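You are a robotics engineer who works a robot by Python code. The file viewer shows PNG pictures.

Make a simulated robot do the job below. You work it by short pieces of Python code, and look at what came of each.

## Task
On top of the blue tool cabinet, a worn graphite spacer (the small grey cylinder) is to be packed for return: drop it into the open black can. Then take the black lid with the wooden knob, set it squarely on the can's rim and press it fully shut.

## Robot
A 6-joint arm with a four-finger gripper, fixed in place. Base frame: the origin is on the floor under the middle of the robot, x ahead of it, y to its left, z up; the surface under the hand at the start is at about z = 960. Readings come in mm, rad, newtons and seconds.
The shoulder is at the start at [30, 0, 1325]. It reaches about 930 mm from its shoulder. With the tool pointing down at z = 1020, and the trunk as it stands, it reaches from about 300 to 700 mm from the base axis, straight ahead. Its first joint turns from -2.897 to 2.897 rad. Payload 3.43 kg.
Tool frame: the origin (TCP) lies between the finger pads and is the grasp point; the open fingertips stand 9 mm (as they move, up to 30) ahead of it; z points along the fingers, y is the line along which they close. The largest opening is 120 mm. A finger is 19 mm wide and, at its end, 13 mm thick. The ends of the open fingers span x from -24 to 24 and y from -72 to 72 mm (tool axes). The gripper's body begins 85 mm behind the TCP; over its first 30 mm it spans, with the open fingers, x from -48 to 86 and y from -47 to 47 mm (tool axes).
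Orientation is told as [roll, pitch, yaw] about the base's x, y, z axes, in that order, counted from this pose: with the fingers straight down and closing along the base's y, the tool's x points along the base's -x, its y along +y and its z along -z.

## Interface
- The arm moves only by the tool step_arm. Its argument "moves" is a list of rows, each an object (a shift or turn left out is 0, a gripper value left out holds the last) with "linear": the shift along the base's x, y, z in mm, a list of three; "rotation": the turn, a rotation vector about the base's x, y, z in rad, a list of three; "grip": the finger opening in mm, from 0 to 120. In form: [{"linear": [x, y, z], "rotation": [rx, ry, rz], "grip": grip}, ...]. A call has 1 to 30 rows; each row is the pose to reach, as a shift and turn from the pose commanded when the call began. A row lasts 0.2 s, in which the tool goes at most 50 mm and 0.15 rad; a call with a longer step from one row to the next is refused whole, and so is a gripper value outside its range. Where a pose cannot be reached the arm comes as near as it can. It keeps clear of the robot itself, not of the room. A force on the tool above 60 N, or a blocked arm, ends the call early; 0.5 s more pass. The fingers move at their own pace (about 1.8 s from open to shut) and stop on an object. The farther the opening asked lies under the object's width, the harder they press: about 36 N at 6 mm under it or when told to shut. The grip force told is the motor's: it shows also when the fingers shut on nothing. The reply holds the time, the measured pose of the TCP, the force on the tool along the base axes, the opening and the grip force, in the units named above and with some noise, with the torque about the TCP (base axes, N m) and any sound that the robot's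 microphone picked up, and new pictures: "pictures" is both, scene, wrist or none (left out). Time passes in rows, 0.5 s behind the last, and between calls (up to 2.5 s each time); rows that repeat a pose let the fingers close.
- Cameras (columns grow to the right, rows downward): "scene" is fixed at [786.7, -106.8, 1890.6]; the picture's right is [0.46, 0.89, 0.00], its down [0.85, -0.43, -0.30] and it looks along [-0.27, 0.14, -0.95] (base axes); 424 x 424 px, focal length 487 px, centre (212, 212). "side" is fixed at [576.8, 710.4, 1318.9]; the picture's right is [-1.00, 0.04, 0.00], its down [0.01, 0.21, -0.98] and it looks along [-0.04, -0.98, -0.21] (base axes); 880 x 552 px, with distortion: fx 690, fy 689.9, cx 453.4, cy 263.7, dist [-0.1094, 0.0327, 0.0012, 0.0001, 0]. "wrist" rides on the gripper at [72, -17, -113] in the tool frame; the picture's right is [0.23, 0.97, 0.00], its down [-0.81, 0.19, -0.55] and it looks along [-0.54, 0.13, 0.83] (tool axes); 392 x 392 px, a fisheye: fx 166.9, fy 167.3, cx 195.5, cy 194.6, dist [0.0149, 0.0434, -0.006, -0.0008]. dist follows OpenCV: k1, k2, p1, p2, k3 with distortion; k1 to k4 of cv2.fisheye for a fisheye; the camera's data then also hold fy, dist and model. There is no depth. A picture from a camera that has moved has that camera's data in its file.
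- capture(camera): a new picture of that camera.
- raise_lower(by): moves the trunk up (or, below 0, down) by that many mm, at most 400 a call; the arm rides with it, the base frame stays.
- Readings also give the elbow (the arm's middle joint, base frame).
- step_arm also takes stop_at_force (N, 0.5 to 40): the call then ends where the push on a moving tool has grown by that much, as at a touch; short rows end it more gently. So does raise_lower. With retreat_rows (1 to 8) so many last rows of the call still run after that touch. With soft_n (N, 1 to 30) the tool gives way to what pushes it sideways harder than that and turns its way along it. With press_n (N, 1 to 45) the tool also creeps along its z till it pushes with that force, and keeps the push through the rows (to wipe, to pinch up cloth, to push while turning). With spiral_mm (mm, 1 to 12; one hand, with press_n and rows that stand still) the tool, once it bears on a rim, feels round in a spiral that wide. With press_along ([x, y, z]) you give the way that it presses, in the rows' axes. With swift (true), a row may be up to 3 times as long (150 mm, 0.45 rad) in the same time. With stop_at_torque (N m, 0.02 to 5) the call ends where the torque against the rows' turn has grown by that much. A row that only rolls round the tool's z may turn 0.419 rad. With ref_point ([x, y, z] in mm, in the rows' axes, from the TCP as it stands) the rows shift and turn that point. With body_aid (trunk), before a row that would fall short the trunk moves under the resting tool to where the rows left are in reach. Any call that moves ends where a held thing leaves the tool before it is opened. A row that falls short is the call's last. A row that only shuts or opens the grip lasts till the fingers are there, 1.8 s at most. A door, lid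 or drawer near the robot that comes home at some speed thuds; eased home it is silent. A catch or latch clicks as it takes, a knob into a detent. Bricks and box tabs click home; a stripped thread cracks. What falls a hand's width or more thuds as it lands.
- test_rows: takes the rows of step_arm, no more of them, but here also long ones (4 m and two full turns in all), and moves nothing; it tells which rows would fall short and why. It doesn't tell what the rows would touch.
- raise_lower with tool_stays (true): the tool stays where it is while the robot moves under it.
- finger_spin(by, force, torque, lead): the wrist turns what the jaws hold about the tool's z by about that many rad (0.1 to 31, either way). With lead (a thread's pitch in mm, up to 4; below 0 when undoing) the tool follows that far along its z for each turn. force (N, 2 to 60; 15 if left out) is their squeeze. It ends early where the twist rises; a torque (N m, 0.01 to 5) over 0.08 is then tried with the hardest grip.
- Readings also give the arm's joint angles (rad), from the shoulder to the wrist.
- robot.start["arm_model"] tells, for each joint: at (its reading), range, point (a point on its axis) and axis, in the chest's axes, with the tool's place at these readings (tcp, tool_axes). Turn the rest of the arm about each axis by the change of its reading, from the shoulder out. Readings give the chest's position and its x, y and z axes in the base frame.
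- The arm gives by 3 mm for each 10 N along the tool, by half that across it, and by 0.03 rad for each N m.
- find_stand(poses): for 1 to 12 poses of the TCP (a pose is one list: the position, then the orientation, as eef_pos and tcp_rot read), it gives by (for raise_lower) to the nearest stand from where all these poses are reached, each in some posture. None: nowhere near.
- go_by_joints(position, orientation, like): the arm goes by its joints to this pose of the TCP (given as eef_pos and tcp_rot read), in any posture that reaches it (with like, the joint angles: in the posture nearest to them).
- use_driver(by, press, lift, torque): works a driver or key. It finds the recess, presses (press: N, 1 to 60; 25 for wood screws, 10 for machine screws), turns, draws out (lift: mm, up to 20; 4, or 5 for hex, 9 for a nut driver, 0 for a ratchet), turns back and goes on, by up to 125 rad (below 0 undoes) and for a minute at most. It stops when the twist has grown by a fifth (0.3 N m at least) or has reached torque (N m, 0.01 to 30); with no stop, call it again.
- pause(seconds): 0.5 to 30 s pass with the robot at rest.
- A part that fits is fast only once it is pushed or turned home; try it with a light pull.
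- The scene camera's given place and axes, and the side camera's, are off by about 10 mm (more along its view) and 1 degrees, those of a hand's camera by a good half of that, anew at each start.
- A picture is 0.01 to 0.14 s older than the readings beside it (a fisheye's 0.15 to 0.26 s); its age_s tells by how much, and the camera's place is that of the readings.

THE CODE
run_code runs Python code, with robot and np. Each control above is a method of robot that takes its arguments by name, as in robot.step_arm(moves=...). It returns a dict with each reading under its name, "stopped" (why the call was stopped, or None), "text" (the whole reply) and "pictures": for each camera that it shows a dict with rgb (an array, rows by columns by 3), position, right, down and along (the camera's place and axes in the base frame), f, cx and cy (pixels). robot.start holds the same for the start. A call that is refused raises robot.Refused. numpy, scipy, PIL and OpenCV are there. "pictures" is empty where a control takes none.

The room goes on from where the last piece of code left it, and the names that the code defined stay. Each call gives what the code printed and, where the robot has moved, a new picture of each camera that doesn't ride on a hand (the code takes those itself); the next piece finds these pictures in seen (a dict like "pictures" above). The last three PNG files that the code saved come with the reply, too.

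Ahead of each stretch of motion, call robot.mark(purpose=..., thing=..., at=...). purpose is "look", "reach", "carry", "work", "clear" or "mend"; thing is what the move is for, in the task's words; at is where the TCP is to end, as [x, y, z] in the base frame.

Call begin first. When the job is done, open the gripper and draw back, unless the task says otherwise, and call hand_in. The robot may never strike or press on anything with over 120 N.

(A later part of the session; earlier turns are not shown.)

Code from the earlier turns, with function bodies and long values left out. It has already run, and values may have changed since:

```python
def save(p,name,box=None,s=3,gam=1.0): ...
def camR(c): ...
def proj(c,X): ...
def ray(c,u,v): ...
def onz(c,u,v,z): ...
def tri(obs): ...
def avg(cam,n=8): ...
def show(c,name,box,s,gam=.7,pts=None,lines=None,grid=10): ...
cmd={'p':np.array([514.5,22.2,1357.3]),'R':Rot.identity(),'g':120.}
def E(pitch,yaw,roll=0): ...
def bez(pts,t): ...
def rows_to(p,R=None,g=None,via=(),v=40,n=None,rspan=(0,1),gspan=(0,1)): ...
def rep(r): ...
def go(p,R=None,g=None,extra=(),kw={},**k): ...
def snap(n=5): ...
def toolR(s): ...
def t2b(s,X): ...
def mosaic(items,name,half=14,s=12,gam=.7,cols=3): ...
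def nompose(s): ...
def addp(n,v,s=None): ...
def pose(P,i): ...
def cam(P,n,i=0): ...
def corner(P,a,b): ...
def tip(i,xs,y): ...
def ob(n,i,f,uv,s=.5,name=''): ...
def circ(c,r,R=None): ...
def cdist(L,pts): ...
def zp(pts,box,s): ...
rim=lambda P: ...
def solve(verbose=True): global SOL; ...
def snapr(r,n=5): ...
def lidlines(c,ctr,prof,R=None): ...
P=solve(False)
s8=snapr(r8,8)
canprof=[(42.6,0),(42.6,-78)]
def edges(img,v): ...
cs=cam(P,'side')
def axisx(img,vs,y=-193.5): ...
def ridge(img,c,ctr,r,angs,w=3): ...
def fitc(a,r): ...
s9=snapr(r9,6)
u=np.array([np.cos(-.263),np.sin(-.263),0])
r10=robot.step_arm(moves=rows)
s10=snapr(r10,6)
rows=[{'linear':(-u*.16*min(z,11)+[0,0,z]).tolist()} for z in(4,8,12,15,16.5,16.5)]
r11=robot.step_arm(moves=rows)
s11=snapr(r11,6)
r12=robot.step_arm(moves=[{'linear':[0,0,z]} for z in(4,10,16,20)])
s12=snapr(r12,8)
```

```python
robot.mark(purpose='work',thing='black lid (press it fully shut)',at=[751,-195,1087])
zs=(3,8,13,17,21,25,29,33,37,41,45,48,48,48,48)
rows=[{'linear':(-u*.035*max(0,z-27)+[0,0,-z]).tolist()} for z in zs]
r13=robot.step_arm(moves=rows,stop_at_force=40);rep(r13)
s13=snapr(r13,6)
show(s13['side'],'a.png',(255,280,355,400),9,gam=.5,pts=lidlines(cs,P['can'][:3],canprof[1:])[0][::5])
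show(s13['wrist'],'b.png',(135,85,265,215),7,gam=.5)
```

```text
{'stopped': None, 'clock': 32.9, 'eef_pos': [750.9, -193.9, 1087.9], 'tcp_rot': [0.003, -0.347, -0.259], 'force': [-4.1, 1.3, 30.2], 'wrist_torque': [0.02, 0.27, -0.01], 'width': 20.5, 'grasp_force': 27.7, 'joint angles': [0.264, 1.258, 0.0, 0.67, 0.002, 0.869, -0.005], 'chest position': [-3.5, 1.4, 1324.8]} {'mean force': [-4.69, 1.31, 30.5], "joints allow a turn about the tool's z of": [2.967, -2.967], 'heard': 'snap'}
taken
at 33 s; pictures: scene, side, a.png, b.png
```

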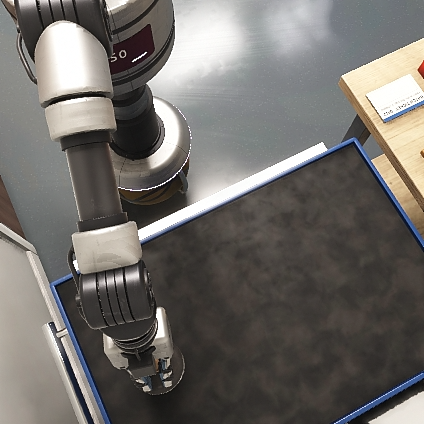

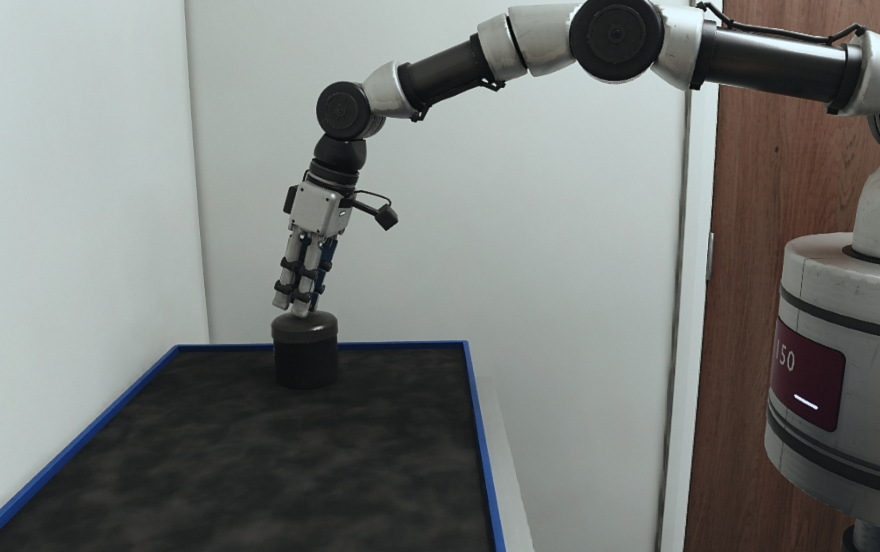

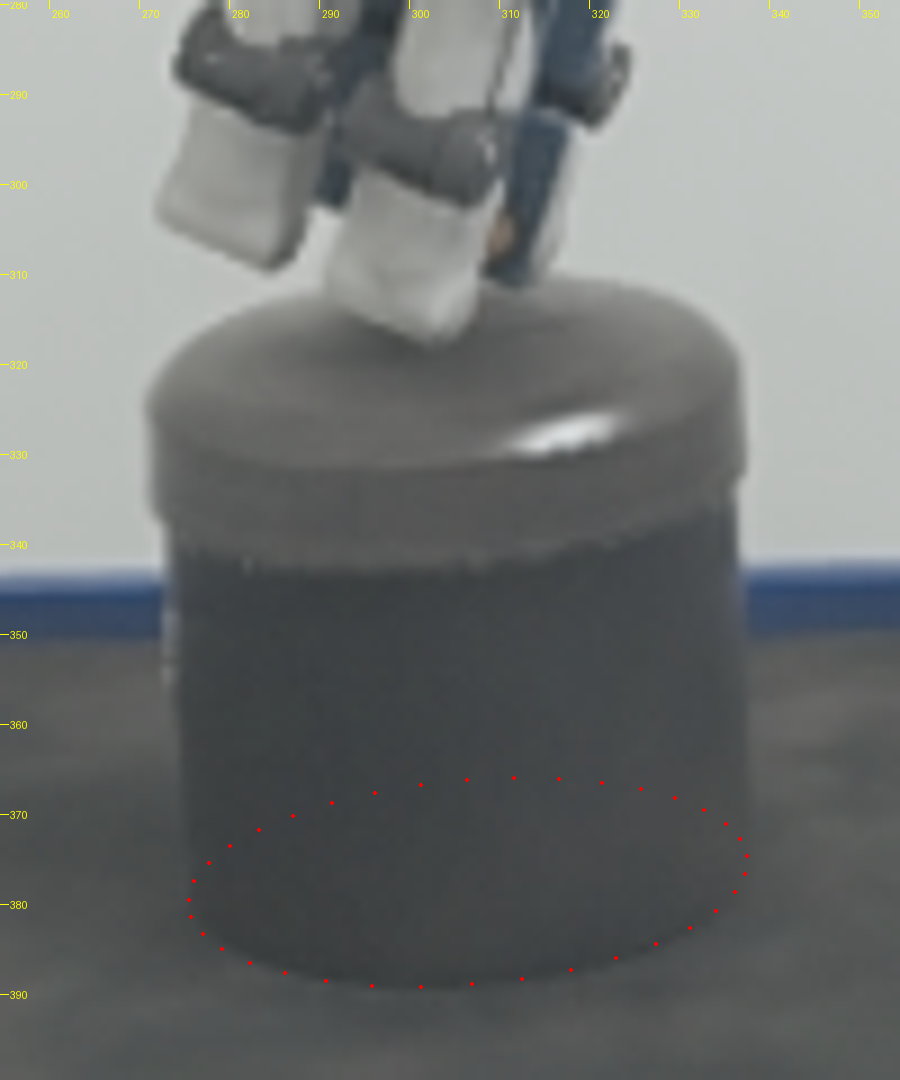

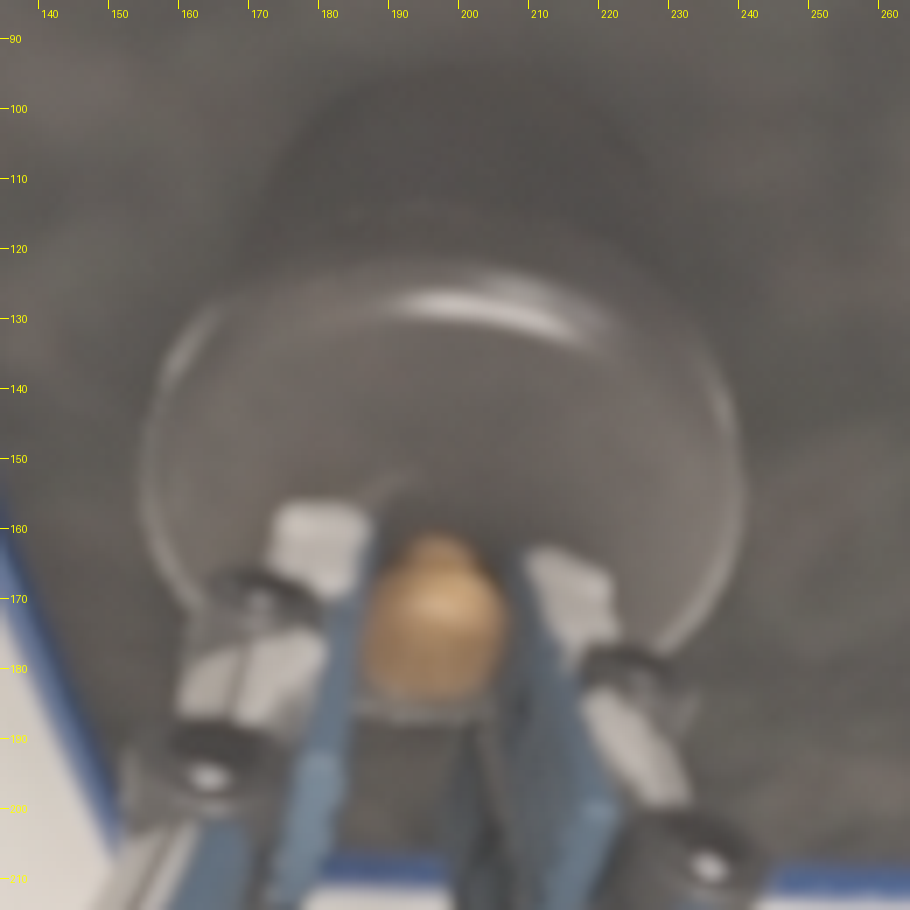

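```python
robot.mark(purpose='work',thing='black lid (light pull to check that it holds)',at=[751,-195,1093])
rows=[{'linear':(u*.02*min(z,21)+[0,0,z]).tolist()} for z in(4,10,15,19,21.5,23.5,25.5)]
r14=robot.step_arm(moves=rows);rep(r14)
s14=snapr(r14,6)
show(s14['side'],'a.png',(255,280,355,400),9,gam=.5,pts=lidlines(cs,P['can'][:3],canprof[1:])[0][::5])
```

```text
{'stopped': None, 'clock': 34.7, 'eef_pos': [751.4, -195.3, 1093.1], 'tcp_rot': [0.0, -0.331, -0.262], 'force': [-0.2, 0.1, -1.0], 'wrist_torque': [-0.01, -0.01, -0.02], 'width': 20.5, 'grasp_force': 27.7, 'joint angles': [0.264, 1.246, 0.0, 0.674, 0.003, 0.892, -0.005], 'chest position': [0.4, 0.7, 1324.5]} {"joints allow a turn about the tool's z of": [2.967, -2.967], 'heard': 'pop'}
taken
at 35 s; pictures: scene, side, a.png
```

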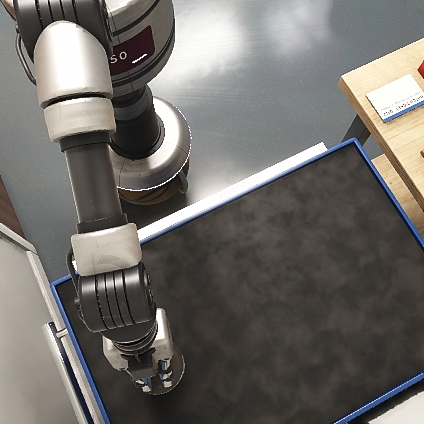

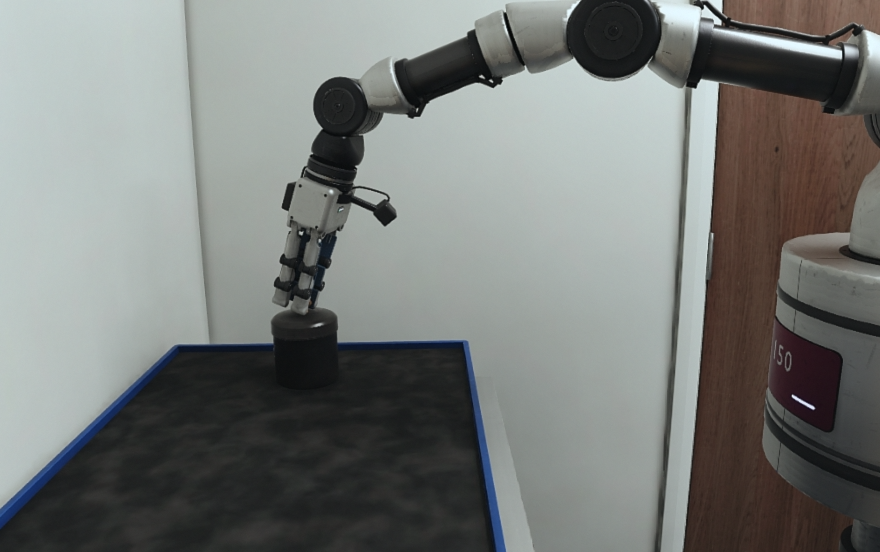

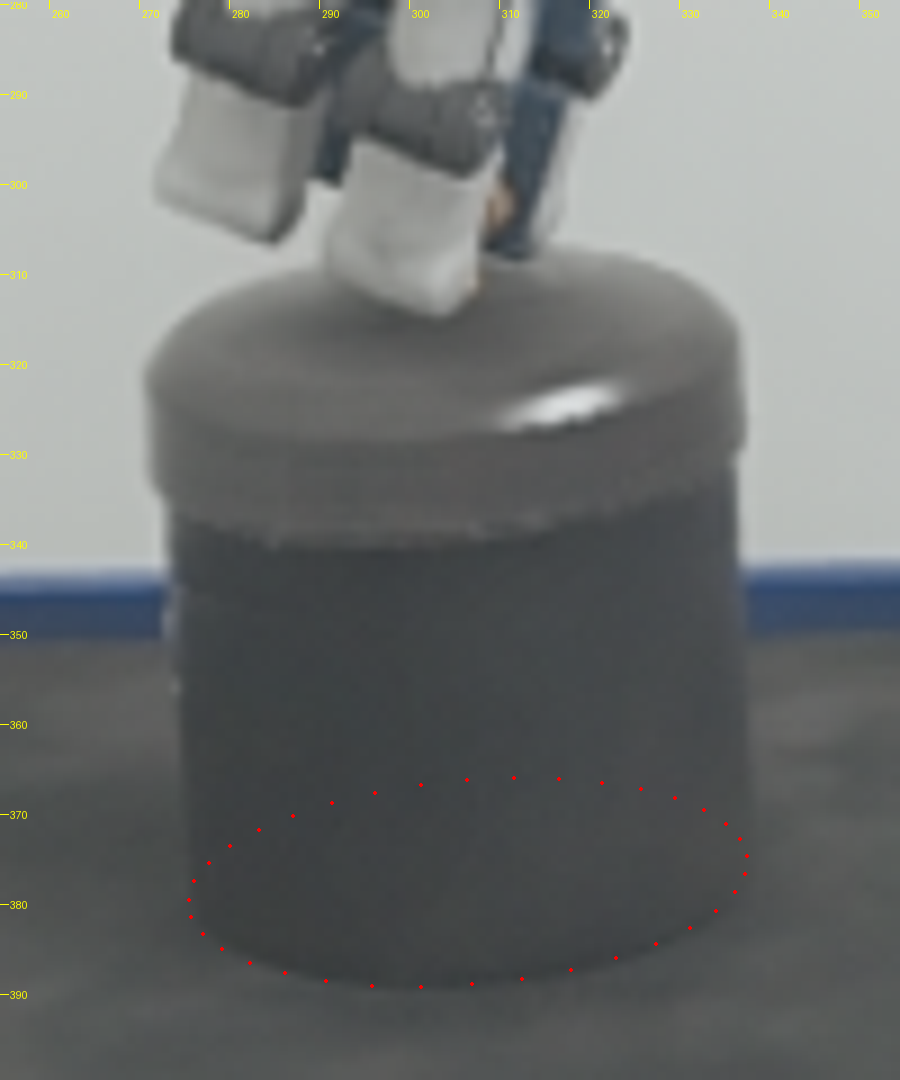

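```python
robot.mark(purpose='mend',thing='black lid (lift it clear of the can)',at=[751,-195,1108])
r15=robot.step_arm(moves=[{'linear':[0,0,z]} for z in(4,11,15)]);rep(r15)
b=robot.pause(seconds=1.5);rep(b)
s15=snapr(r15,8)
print('lid',axisx(s15['side'],range(310,316)),'can',axisx(s15['side'],range(329,341)))
show(s15['side'],'a.png',(255,275,355,395),9,gam=.5,pts=np.vstack([l[::5] for l in lidlines(cs,P['can'][:3],canprof)]))
show(s15['wrist'],'b.png',(135,85,265,215),7,gam=.5)
```

```text
{'stopped': None, 'clock': 35.7, 'eef_pos': [752.0, -194.5, 1106.7], 'tcp_rot': [0.0, -0.331, -0.262], 'force': [0.0, 0.3, -1.1], 'wrist_torque': [-0.01, -0.02, -0.02], 'width': 20.5, 'grasp_force': 28.2, 'joint angles': [0.264, 1.225, 0.0, 0.672, 0.003, 0.913, -0.005], 'chest position': [0.3, 0.7, 1324.6]} {"joints allow a turn about the tool's z of": [2.967, -2.967]}
{'stopped': None, 'clock': 37.2, 'eef_pos': [752.3, -194.6, 1106.7], 'tcp_rot': [0.0, -0.331, -0.262], 'force': [-0.3, 0.1, -1.1], 'wrist_torque': [0.01, 0.04, 0.03], 'width': 20.5, 'grasp_force': 27.5, 'joint angles': [0.264, 1.225, 0.0, 0.668, 0.003, 0.915, -0.005], 'chest position': [0.3, 0.7, 1324.6]} {'mean force': [-0.1, 0.14, -0.45]}
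taken
lid (array([746.04,  44.22]), array([0.09, 0.08])) can (array([745.81,  42.67]), array([0.08, 0.04]))
at 37 s; pictures: scene, side, a.png, b.png
```

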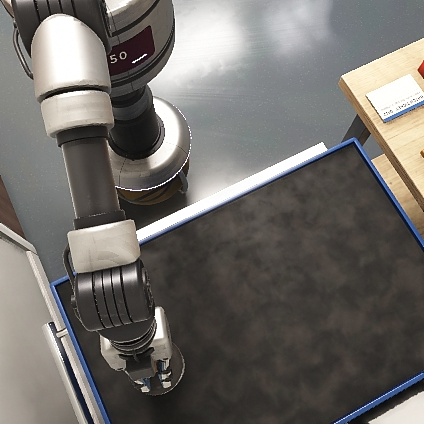

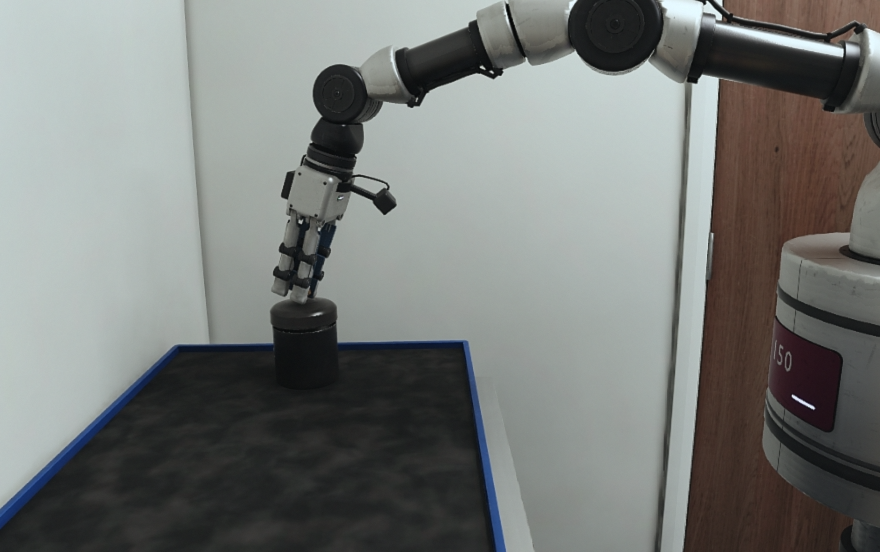

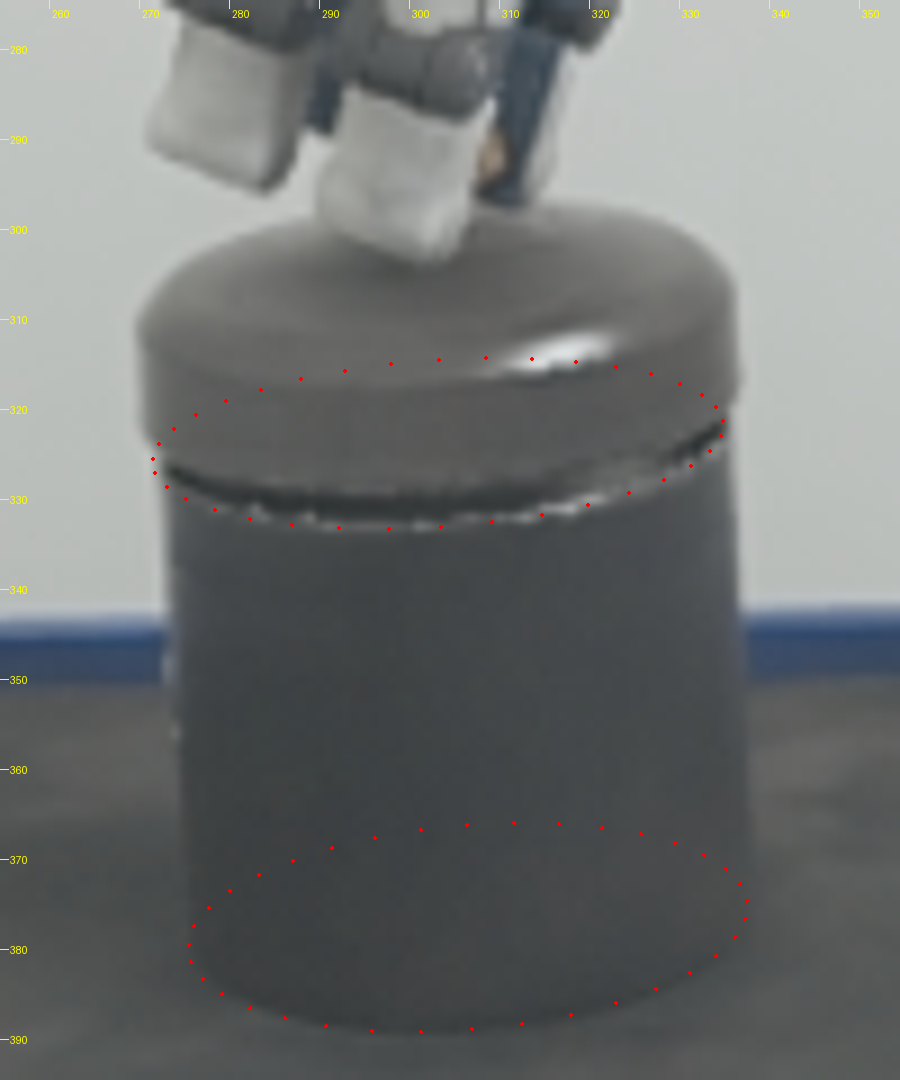

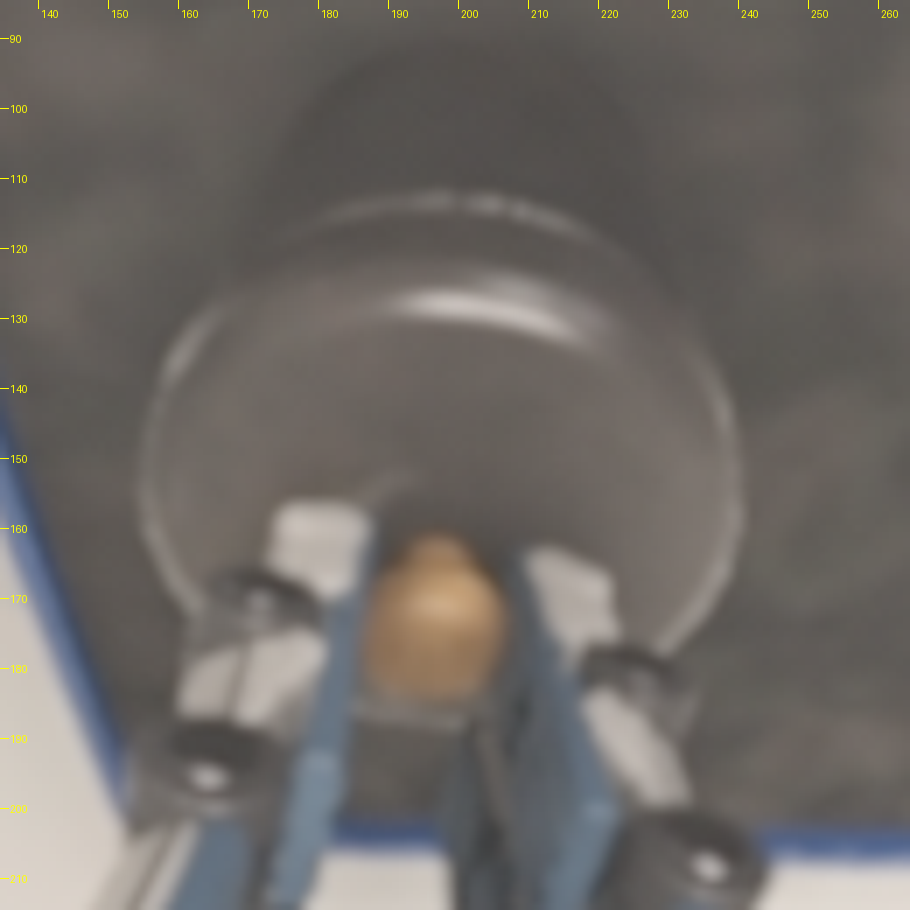

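```python
robot.mark(purpose='work',thing='black lid (press it fully shut)',at=[751,-195,1087])
zs=(3,8,13,17,21,26,31,36,41,45,48,49.5,49.5,49.5,49.5)
rows=[{'linear':(u*(.4-.05*max(0,z-19.5))+[0,0,-z]).tolist()} for z in zs]
r16=robot.step_arm(moves=rows);rep(r16)
c16=robot.capture(camera='side')['pictures']['side']
show(c16,'b.png',(255,280,355,400),8,gam=.5)
if r16['stopped'] is None:
    rows=[{'linear':(u*.05*z+[0,0,z]).tolist()} for z in(4,10,16,21,25,27,27,27)]
    r17=robot.step_arm(moves=rows);rep(r17)
    s17=snapr(r17,4)
    show(s17['side'],'a.png',(255,280,355,400),8,gam=.5,pts=lidlines(cs,P['can'][:3],canprof[1:])[0][::5])
```

```text
{'stopped': None, 'clock': 40.3, 'eef_pos': [750.9, -195.3, 1087.4], 'tcp_rot': [0.001, -0.348, -0.262], 'force': [-3.0, 1.9, 43.2], 'wrist_torque': [0.17, 0.52, 0.01], 'width': 20.5, 'grasp_force': 27.1, 'joint angles': [0.264, 1.262, 0.0, 0.667, 0.003, 0.867, -0.005], 'chest position': [-3.4, 0.8, 1325.8]} {'mean force': [-2.51, 2.11, 43.17], "joints allow a turn about the tool's z of": [2.967, -2.967], 'heard': 'snap'}
{'stopped': None, 'clock': 42.0, 'eef_pos': [751.3, -195.4, 1087.5], 'tcp_rot': [0.002, -0.337, -0.263], 'force': [-1.5, -0.4, 4.3], 'wrist_torque': [-0.03, -0.02, 0.01], 'width': 20.5, 'grasp_force': 27.3, 'joint angles': [0.264, 1.251, 0.0, 0.677, 0.003, 0.876, -0.003], 'chest position': [-1.0, 1.5, 1324.4]} {'mean force': [-0.87, 0.29, 4.45], "joints allow a turn about the tool's z of": [2.967, -2.967]}
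taken
at 42 s; pictures: scene, side, b.png, a.png
```

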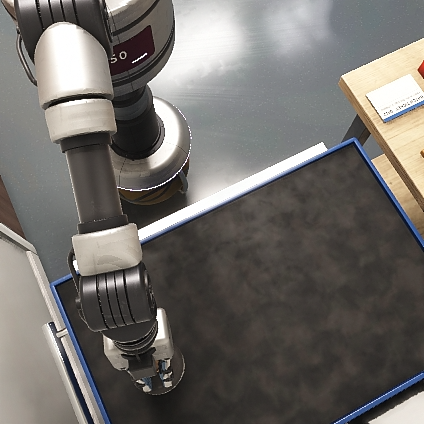

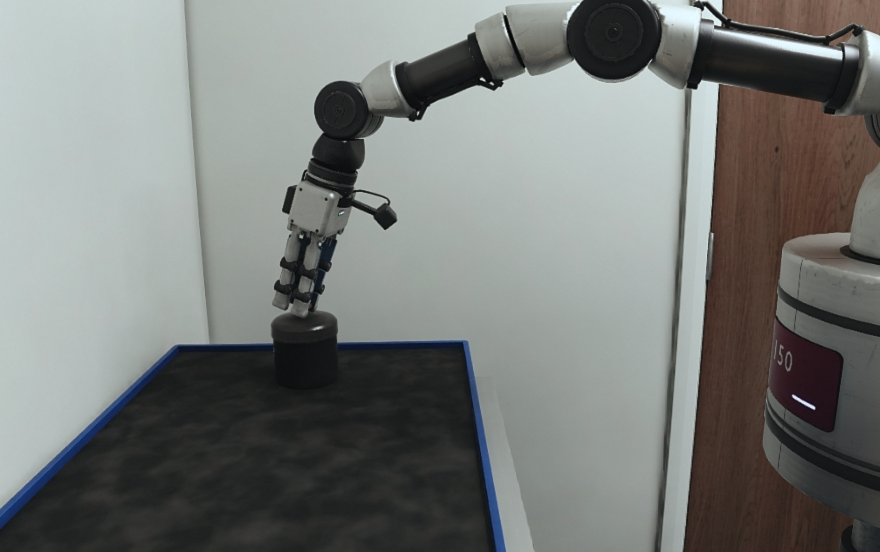

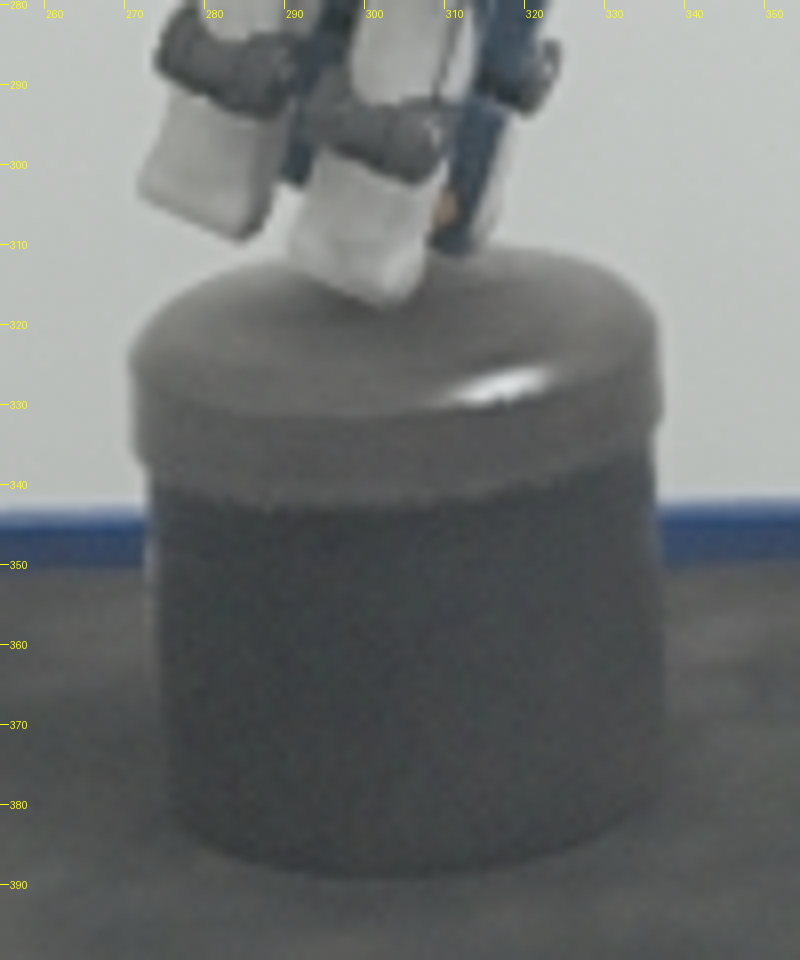

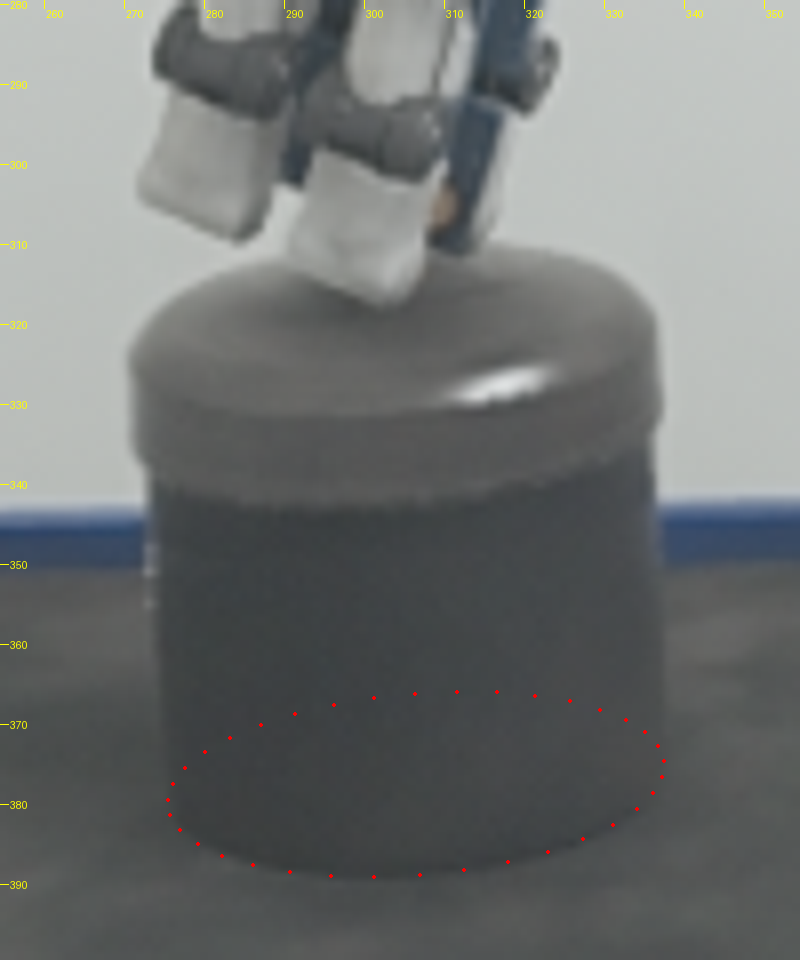

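```python
robot.mark(purpose='work',thing='black lid (light pull to check that it holds)',at=[751,-195,1088.5])
f=4.45;tot=0
for i in range(4):
    dz=3.1 if i==0 else float(np.clip((f+1.3)/1.45,.3,.7))
    r=robot.step_arm(moves=[{'linear':[0,0,dz*k]} for k in(.6,1,1,1,1,1)]);tot+=dz
    f=r['mean force'][2];print(round(tot,2),r['mean force'],r['eef_pos'],r.get('heard'))
    if r.get('heard') or f<-1.05:break
s18=snapr(r,4)
show(s18['side'],'a.png',(255,280,355,400),8,gam=.5,pts=lidlines(cs,P['can'][:3],canprof[1:])[0][::5])
```

```text
3.1 [0.06, -0.01, 0.05] [751.7, -194.8, 1087.8] None
3.8 [-0.04, 0.25, 0.32] [751.3, -194.0, 1087.9] pop
taken
at 45 s; pictures: scene, side, a.png
```

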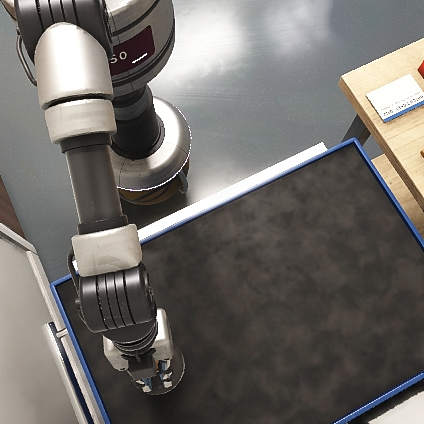

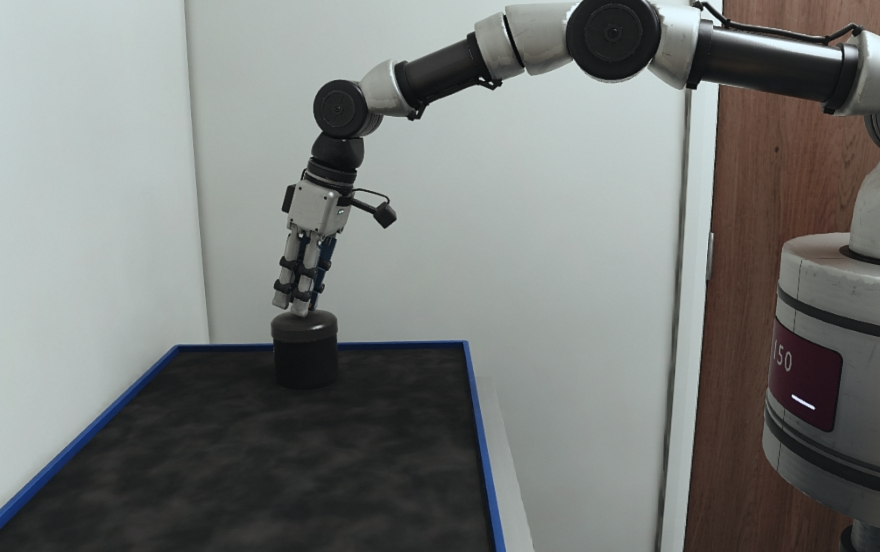

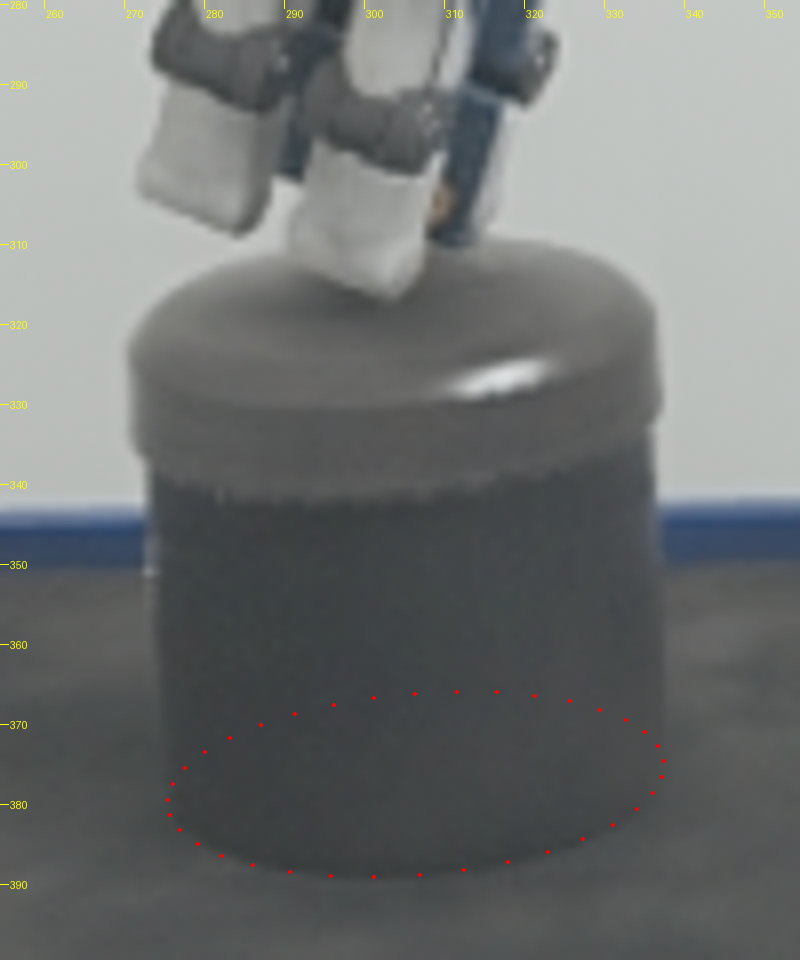

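```python
robot.mark(purpose='mend',thing='black lid (lift it clear of the can)',at=[751,-195,1106])
r=robot.step_arm(moves=[{'linear':[0,0,z]} for z in(4,11,16,18)]);rep(r)
c=avg('side',4);la=axisx(c,range(310,316))[0];ca=axisx(c,range(329,341))[0];print(la,ca)
dx=float(np.clip(ca[0]-la[0]+.6,-1.5,1.5))
robot.mark(purpose='work',thing='black lid (press it fully shut)',at=[751,-195,1087])
zs=(3,8,13,17,21,26,31,35,38,39.5,39.5,39.5)
r19=robot.step_arm(moves=[{'linear':(u*(dx-.06*max(0,z-19))+[0,0,-z]).tolist()} for z in zs]);rep(r19)
c19=avg('side',4)
if r19['stopped'] is None and 'snap' in str(r19.get('heard')):
    up=(r19['mean force'][2]-3.2)/1.45
    r20=robot.step_arm(moves=[{'linear':((u*.05+[0,0,1])*up*k).tolist()} for k in(.2,.5,.75,.92,1,1,1)]);rep(r20)
    s20=snapr(r20,4)
    show(s20['side'],'a.png',(255,280,355,400),8,gam=.5,pts=lidlines(cs,P['can'][:3],canprof[1:])[0][::5])
```

```text
{'stopped': None, 'clock': 45.8, 'eef_pos': [751.9, -194.5, 1105.5], 'tcp_rot': [0.0, -0.333, -0.262], 'force': [-0.3, -0.8, -0.2], 'wrist_torque': [0.01, 0.02, -0.02], 'width': 20.5, 'grasp_force': 27.3, 'joint angles': [0.264, 1.23, 0.0, 0.665, 0.003, 0.915, -0.005], 'chest position': [-0.0, -0.7, 1325.3]} {"joints allow a turn about the tool's z of": [2.967, -2.967]}
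[746.25  44.15] [746.19  42.68]
{'stopped': None, 'clock': 48.2, 'eef_pos': [752.2, -194.4, 1088.0], 'tcp_rot': [-0.001, -0.344, -0.263], 'force': [-1.4, -0.3, 30.1], 'wrist_torque': [0.09, 0.4, 0.03], 'width': 20.5, 'grasp_force': 27.2, 'joint angles': [0.264, 1.26, 0.0, 0.665, 0.002, 0.876, -0.003], 'chest position': [-3.2, 0.9, 1324.8]} {'mean force': [-1.74, -0.02, 30.48], "joints allow a turn about the tool's z of": [2.967, -2.967], 'heard': 'snap'}
{'stopped': None, 'clock': 49.7, 'eef_pos': [752.6, -194.5, 1088.1], 'tcp_rot': [0.002, -0.335, -0.263], 'force': [-0.9, -1.1, 2.8], 'wrist_torque': [-0.07, -0.03, -0.01], 'width': 20.5, 'grasp_force': 27.3, 'joint angles': [0.264, 1.253, 0.0, 0.672, 0.002, 0.88, -0.003], 'chest position': [0.1, -0.3, 1325.6]} {'mean force': [-0.7, 0.6, 3.14], "joints allow a turn about the tool's z of": [2.967, -2.967]}
taken
at 50 s; pictures: scene, side, a.png
```

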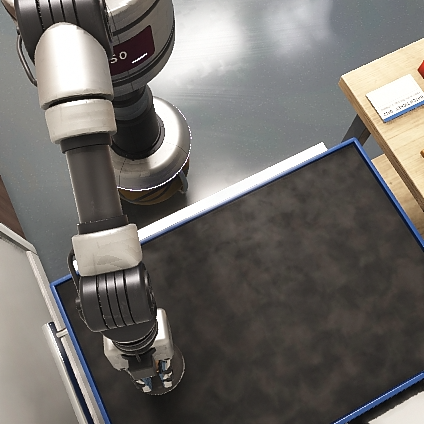

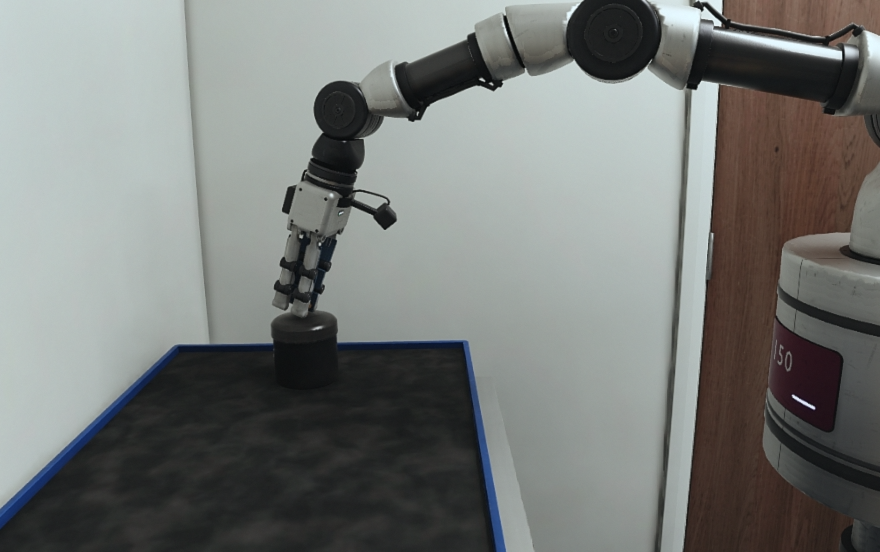

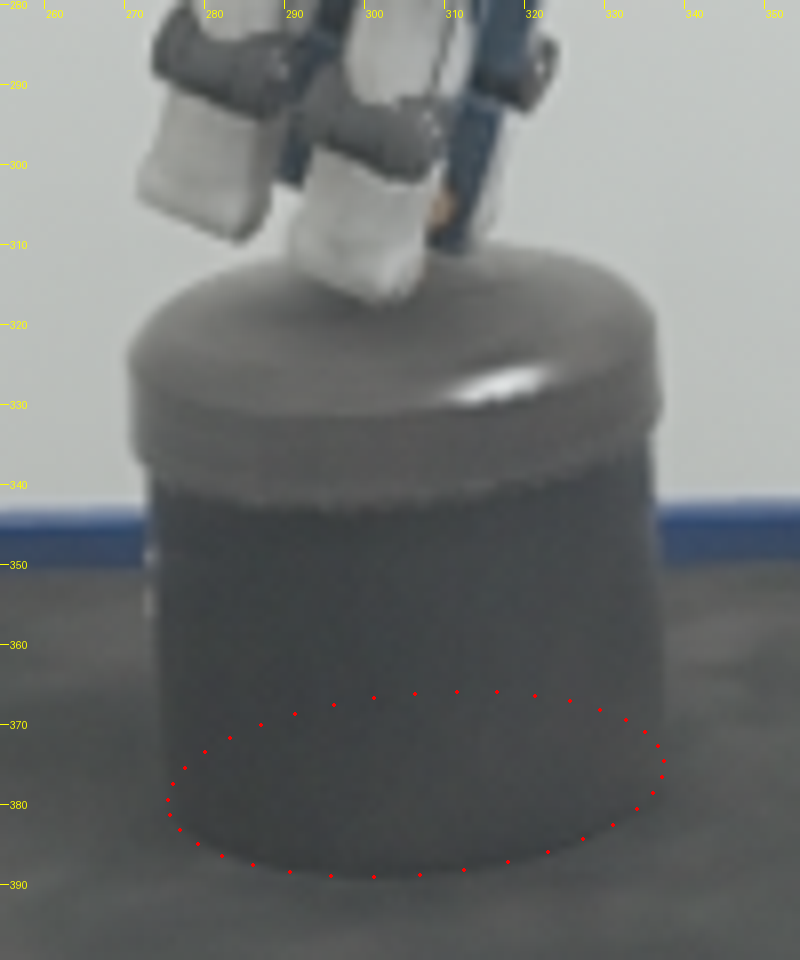

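```python
cmd['p']=np.array([752,-194.5,1086.]);end=[680,-160,1230]
robot.mark(purpose='clear',thing='black lid',at=end)
r21=robot.step_arm(moves=[{'grip':42}]);rep(r21)
if not r21.get('heard') and r21['width']>36:
    r22=go(end,g=70,via=[cmd['p']+[-8,2,80]],v=38)
    s22=snapr(r22,6)
    show(s22['side'],'a.png',(255,280,355,400),8,gam=.5,pts=lidlines(cs,P['can'][:3],canprof[1:])[0][::5])
    show(s22['scene'],'b.png',(120,325,200,405),9,gam=.6)
    show(s22['wrist'],'c.png',(0,0,392,392),2.5,gam=.6,grid=0)
    def topv(c):
        g=c['rgb'].mean(2);o=[]
        for uu in(276,280,324,328,332):
            a=g[:,uu];k=next(v for v in range(311 if uu<300 else 305,330) if a[v]<.65*g[300,345]);h=.65*g[300,345];o.append(k-1+(a[k-1]-h)/(a[k-1]-a[k]))
        return np.array(o)
    print(topv(c19),topv(s22['side']))
```

```text
{'stopped': None, 'clock': 50.5, 'eef_pos': [751.0, -194.4, 1086.9], 'tcp_rot': [0.001, -0.326, -0.262], 'force': [-0.8, -0.8, 2.0], 'wrist_torque': [0.0, 0.06, 0.02], 'width': 42.2, 'grasp_force': 0.4, 'joint angles': [0.265, 1.264, 0.0, 0.651, 0.003, 0.901, -0.005], 'chest position': [0.3, -0.3, 1325.6]} {'mean force': [-0.63, 0.13, 2.91], "joints allow a turn about the tool's z of": [2.967, -2.967]}
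{'stopped': None, 'clock': 52.4, 'eef_pos': [679.8, -159.2, 1229.1], 'tcp_rot': [0.001, -0.327, -0.262], 'force': [-0.2, -0.1, -0.7], 'wrist_torque': [0.03, -0.01, 0.01], 'width': 70.0, 'grasp_force': 0.1, 'joint angles': [0.239, 0.771, 0.0, 1.183, -0.007, 0.859, 0.026], 'chest position': [0.6, -0.4, 1325.6]} {"joints allow a turn about the tool's z of": [2.967, -2.967]}
taken
[317.14 314.9  311.76 312.69 314.6 ] [317.56 316.14 311.98 312.79 314.68]
at 52 s; pictures: scene, side, a.png, b.png, c.png
```

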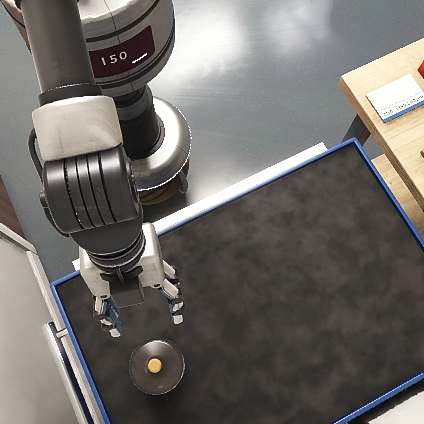

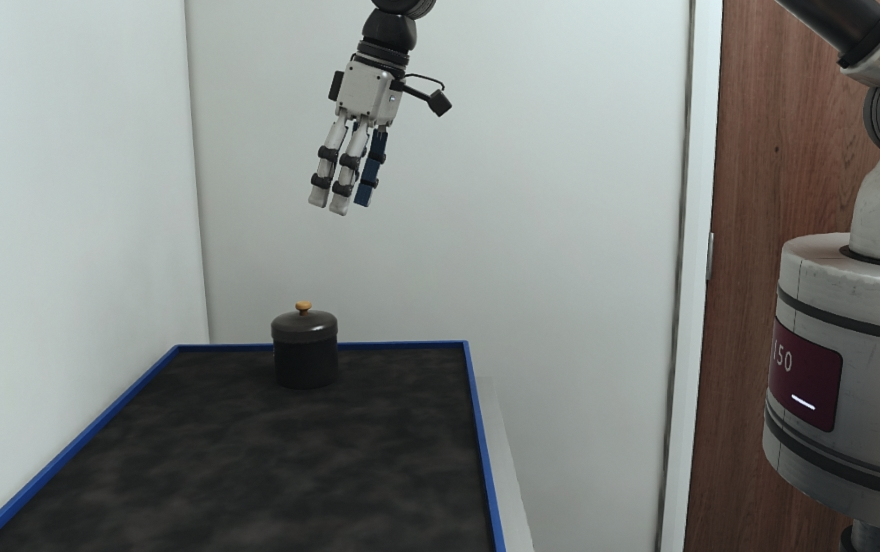

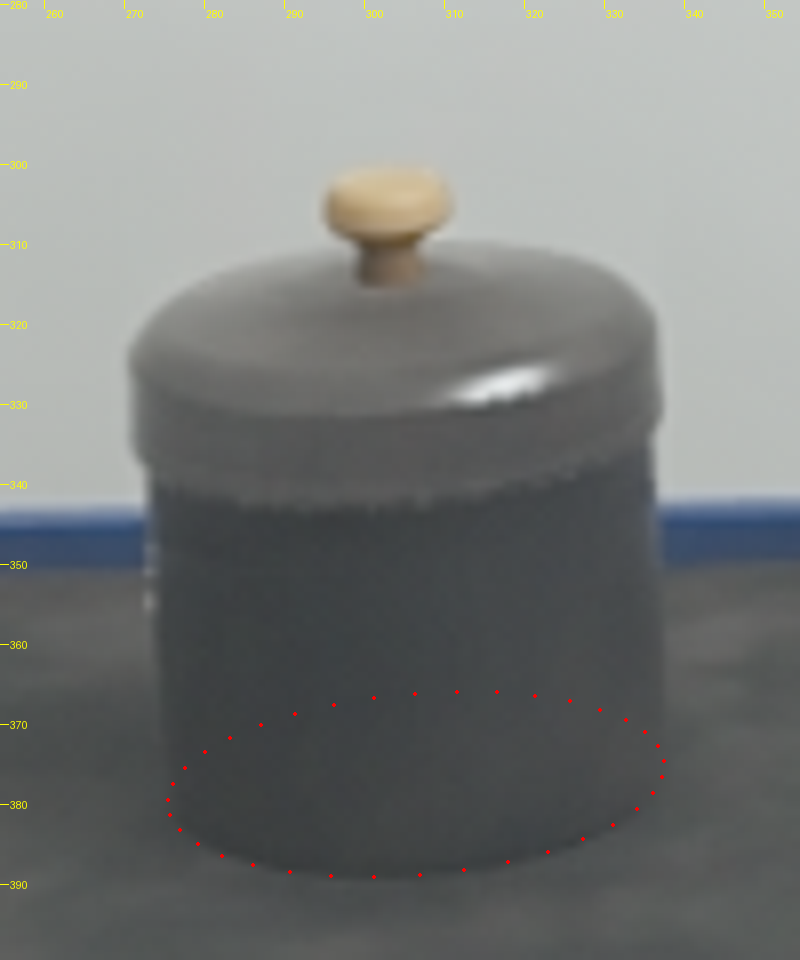

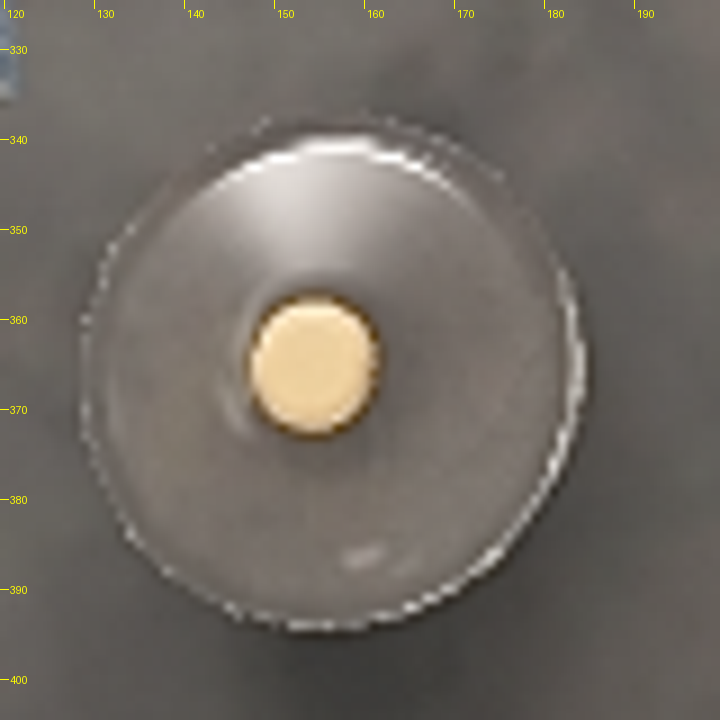

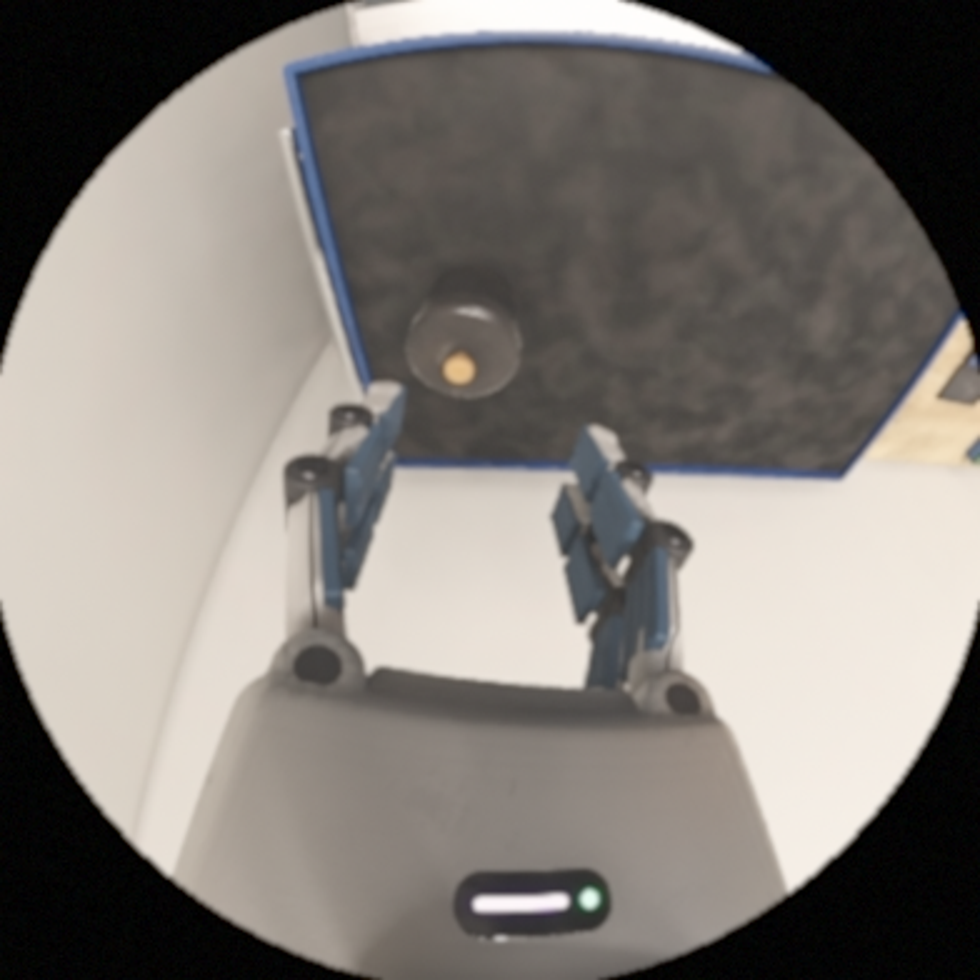

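Request:
hand_in()

```text
Handed in.
```

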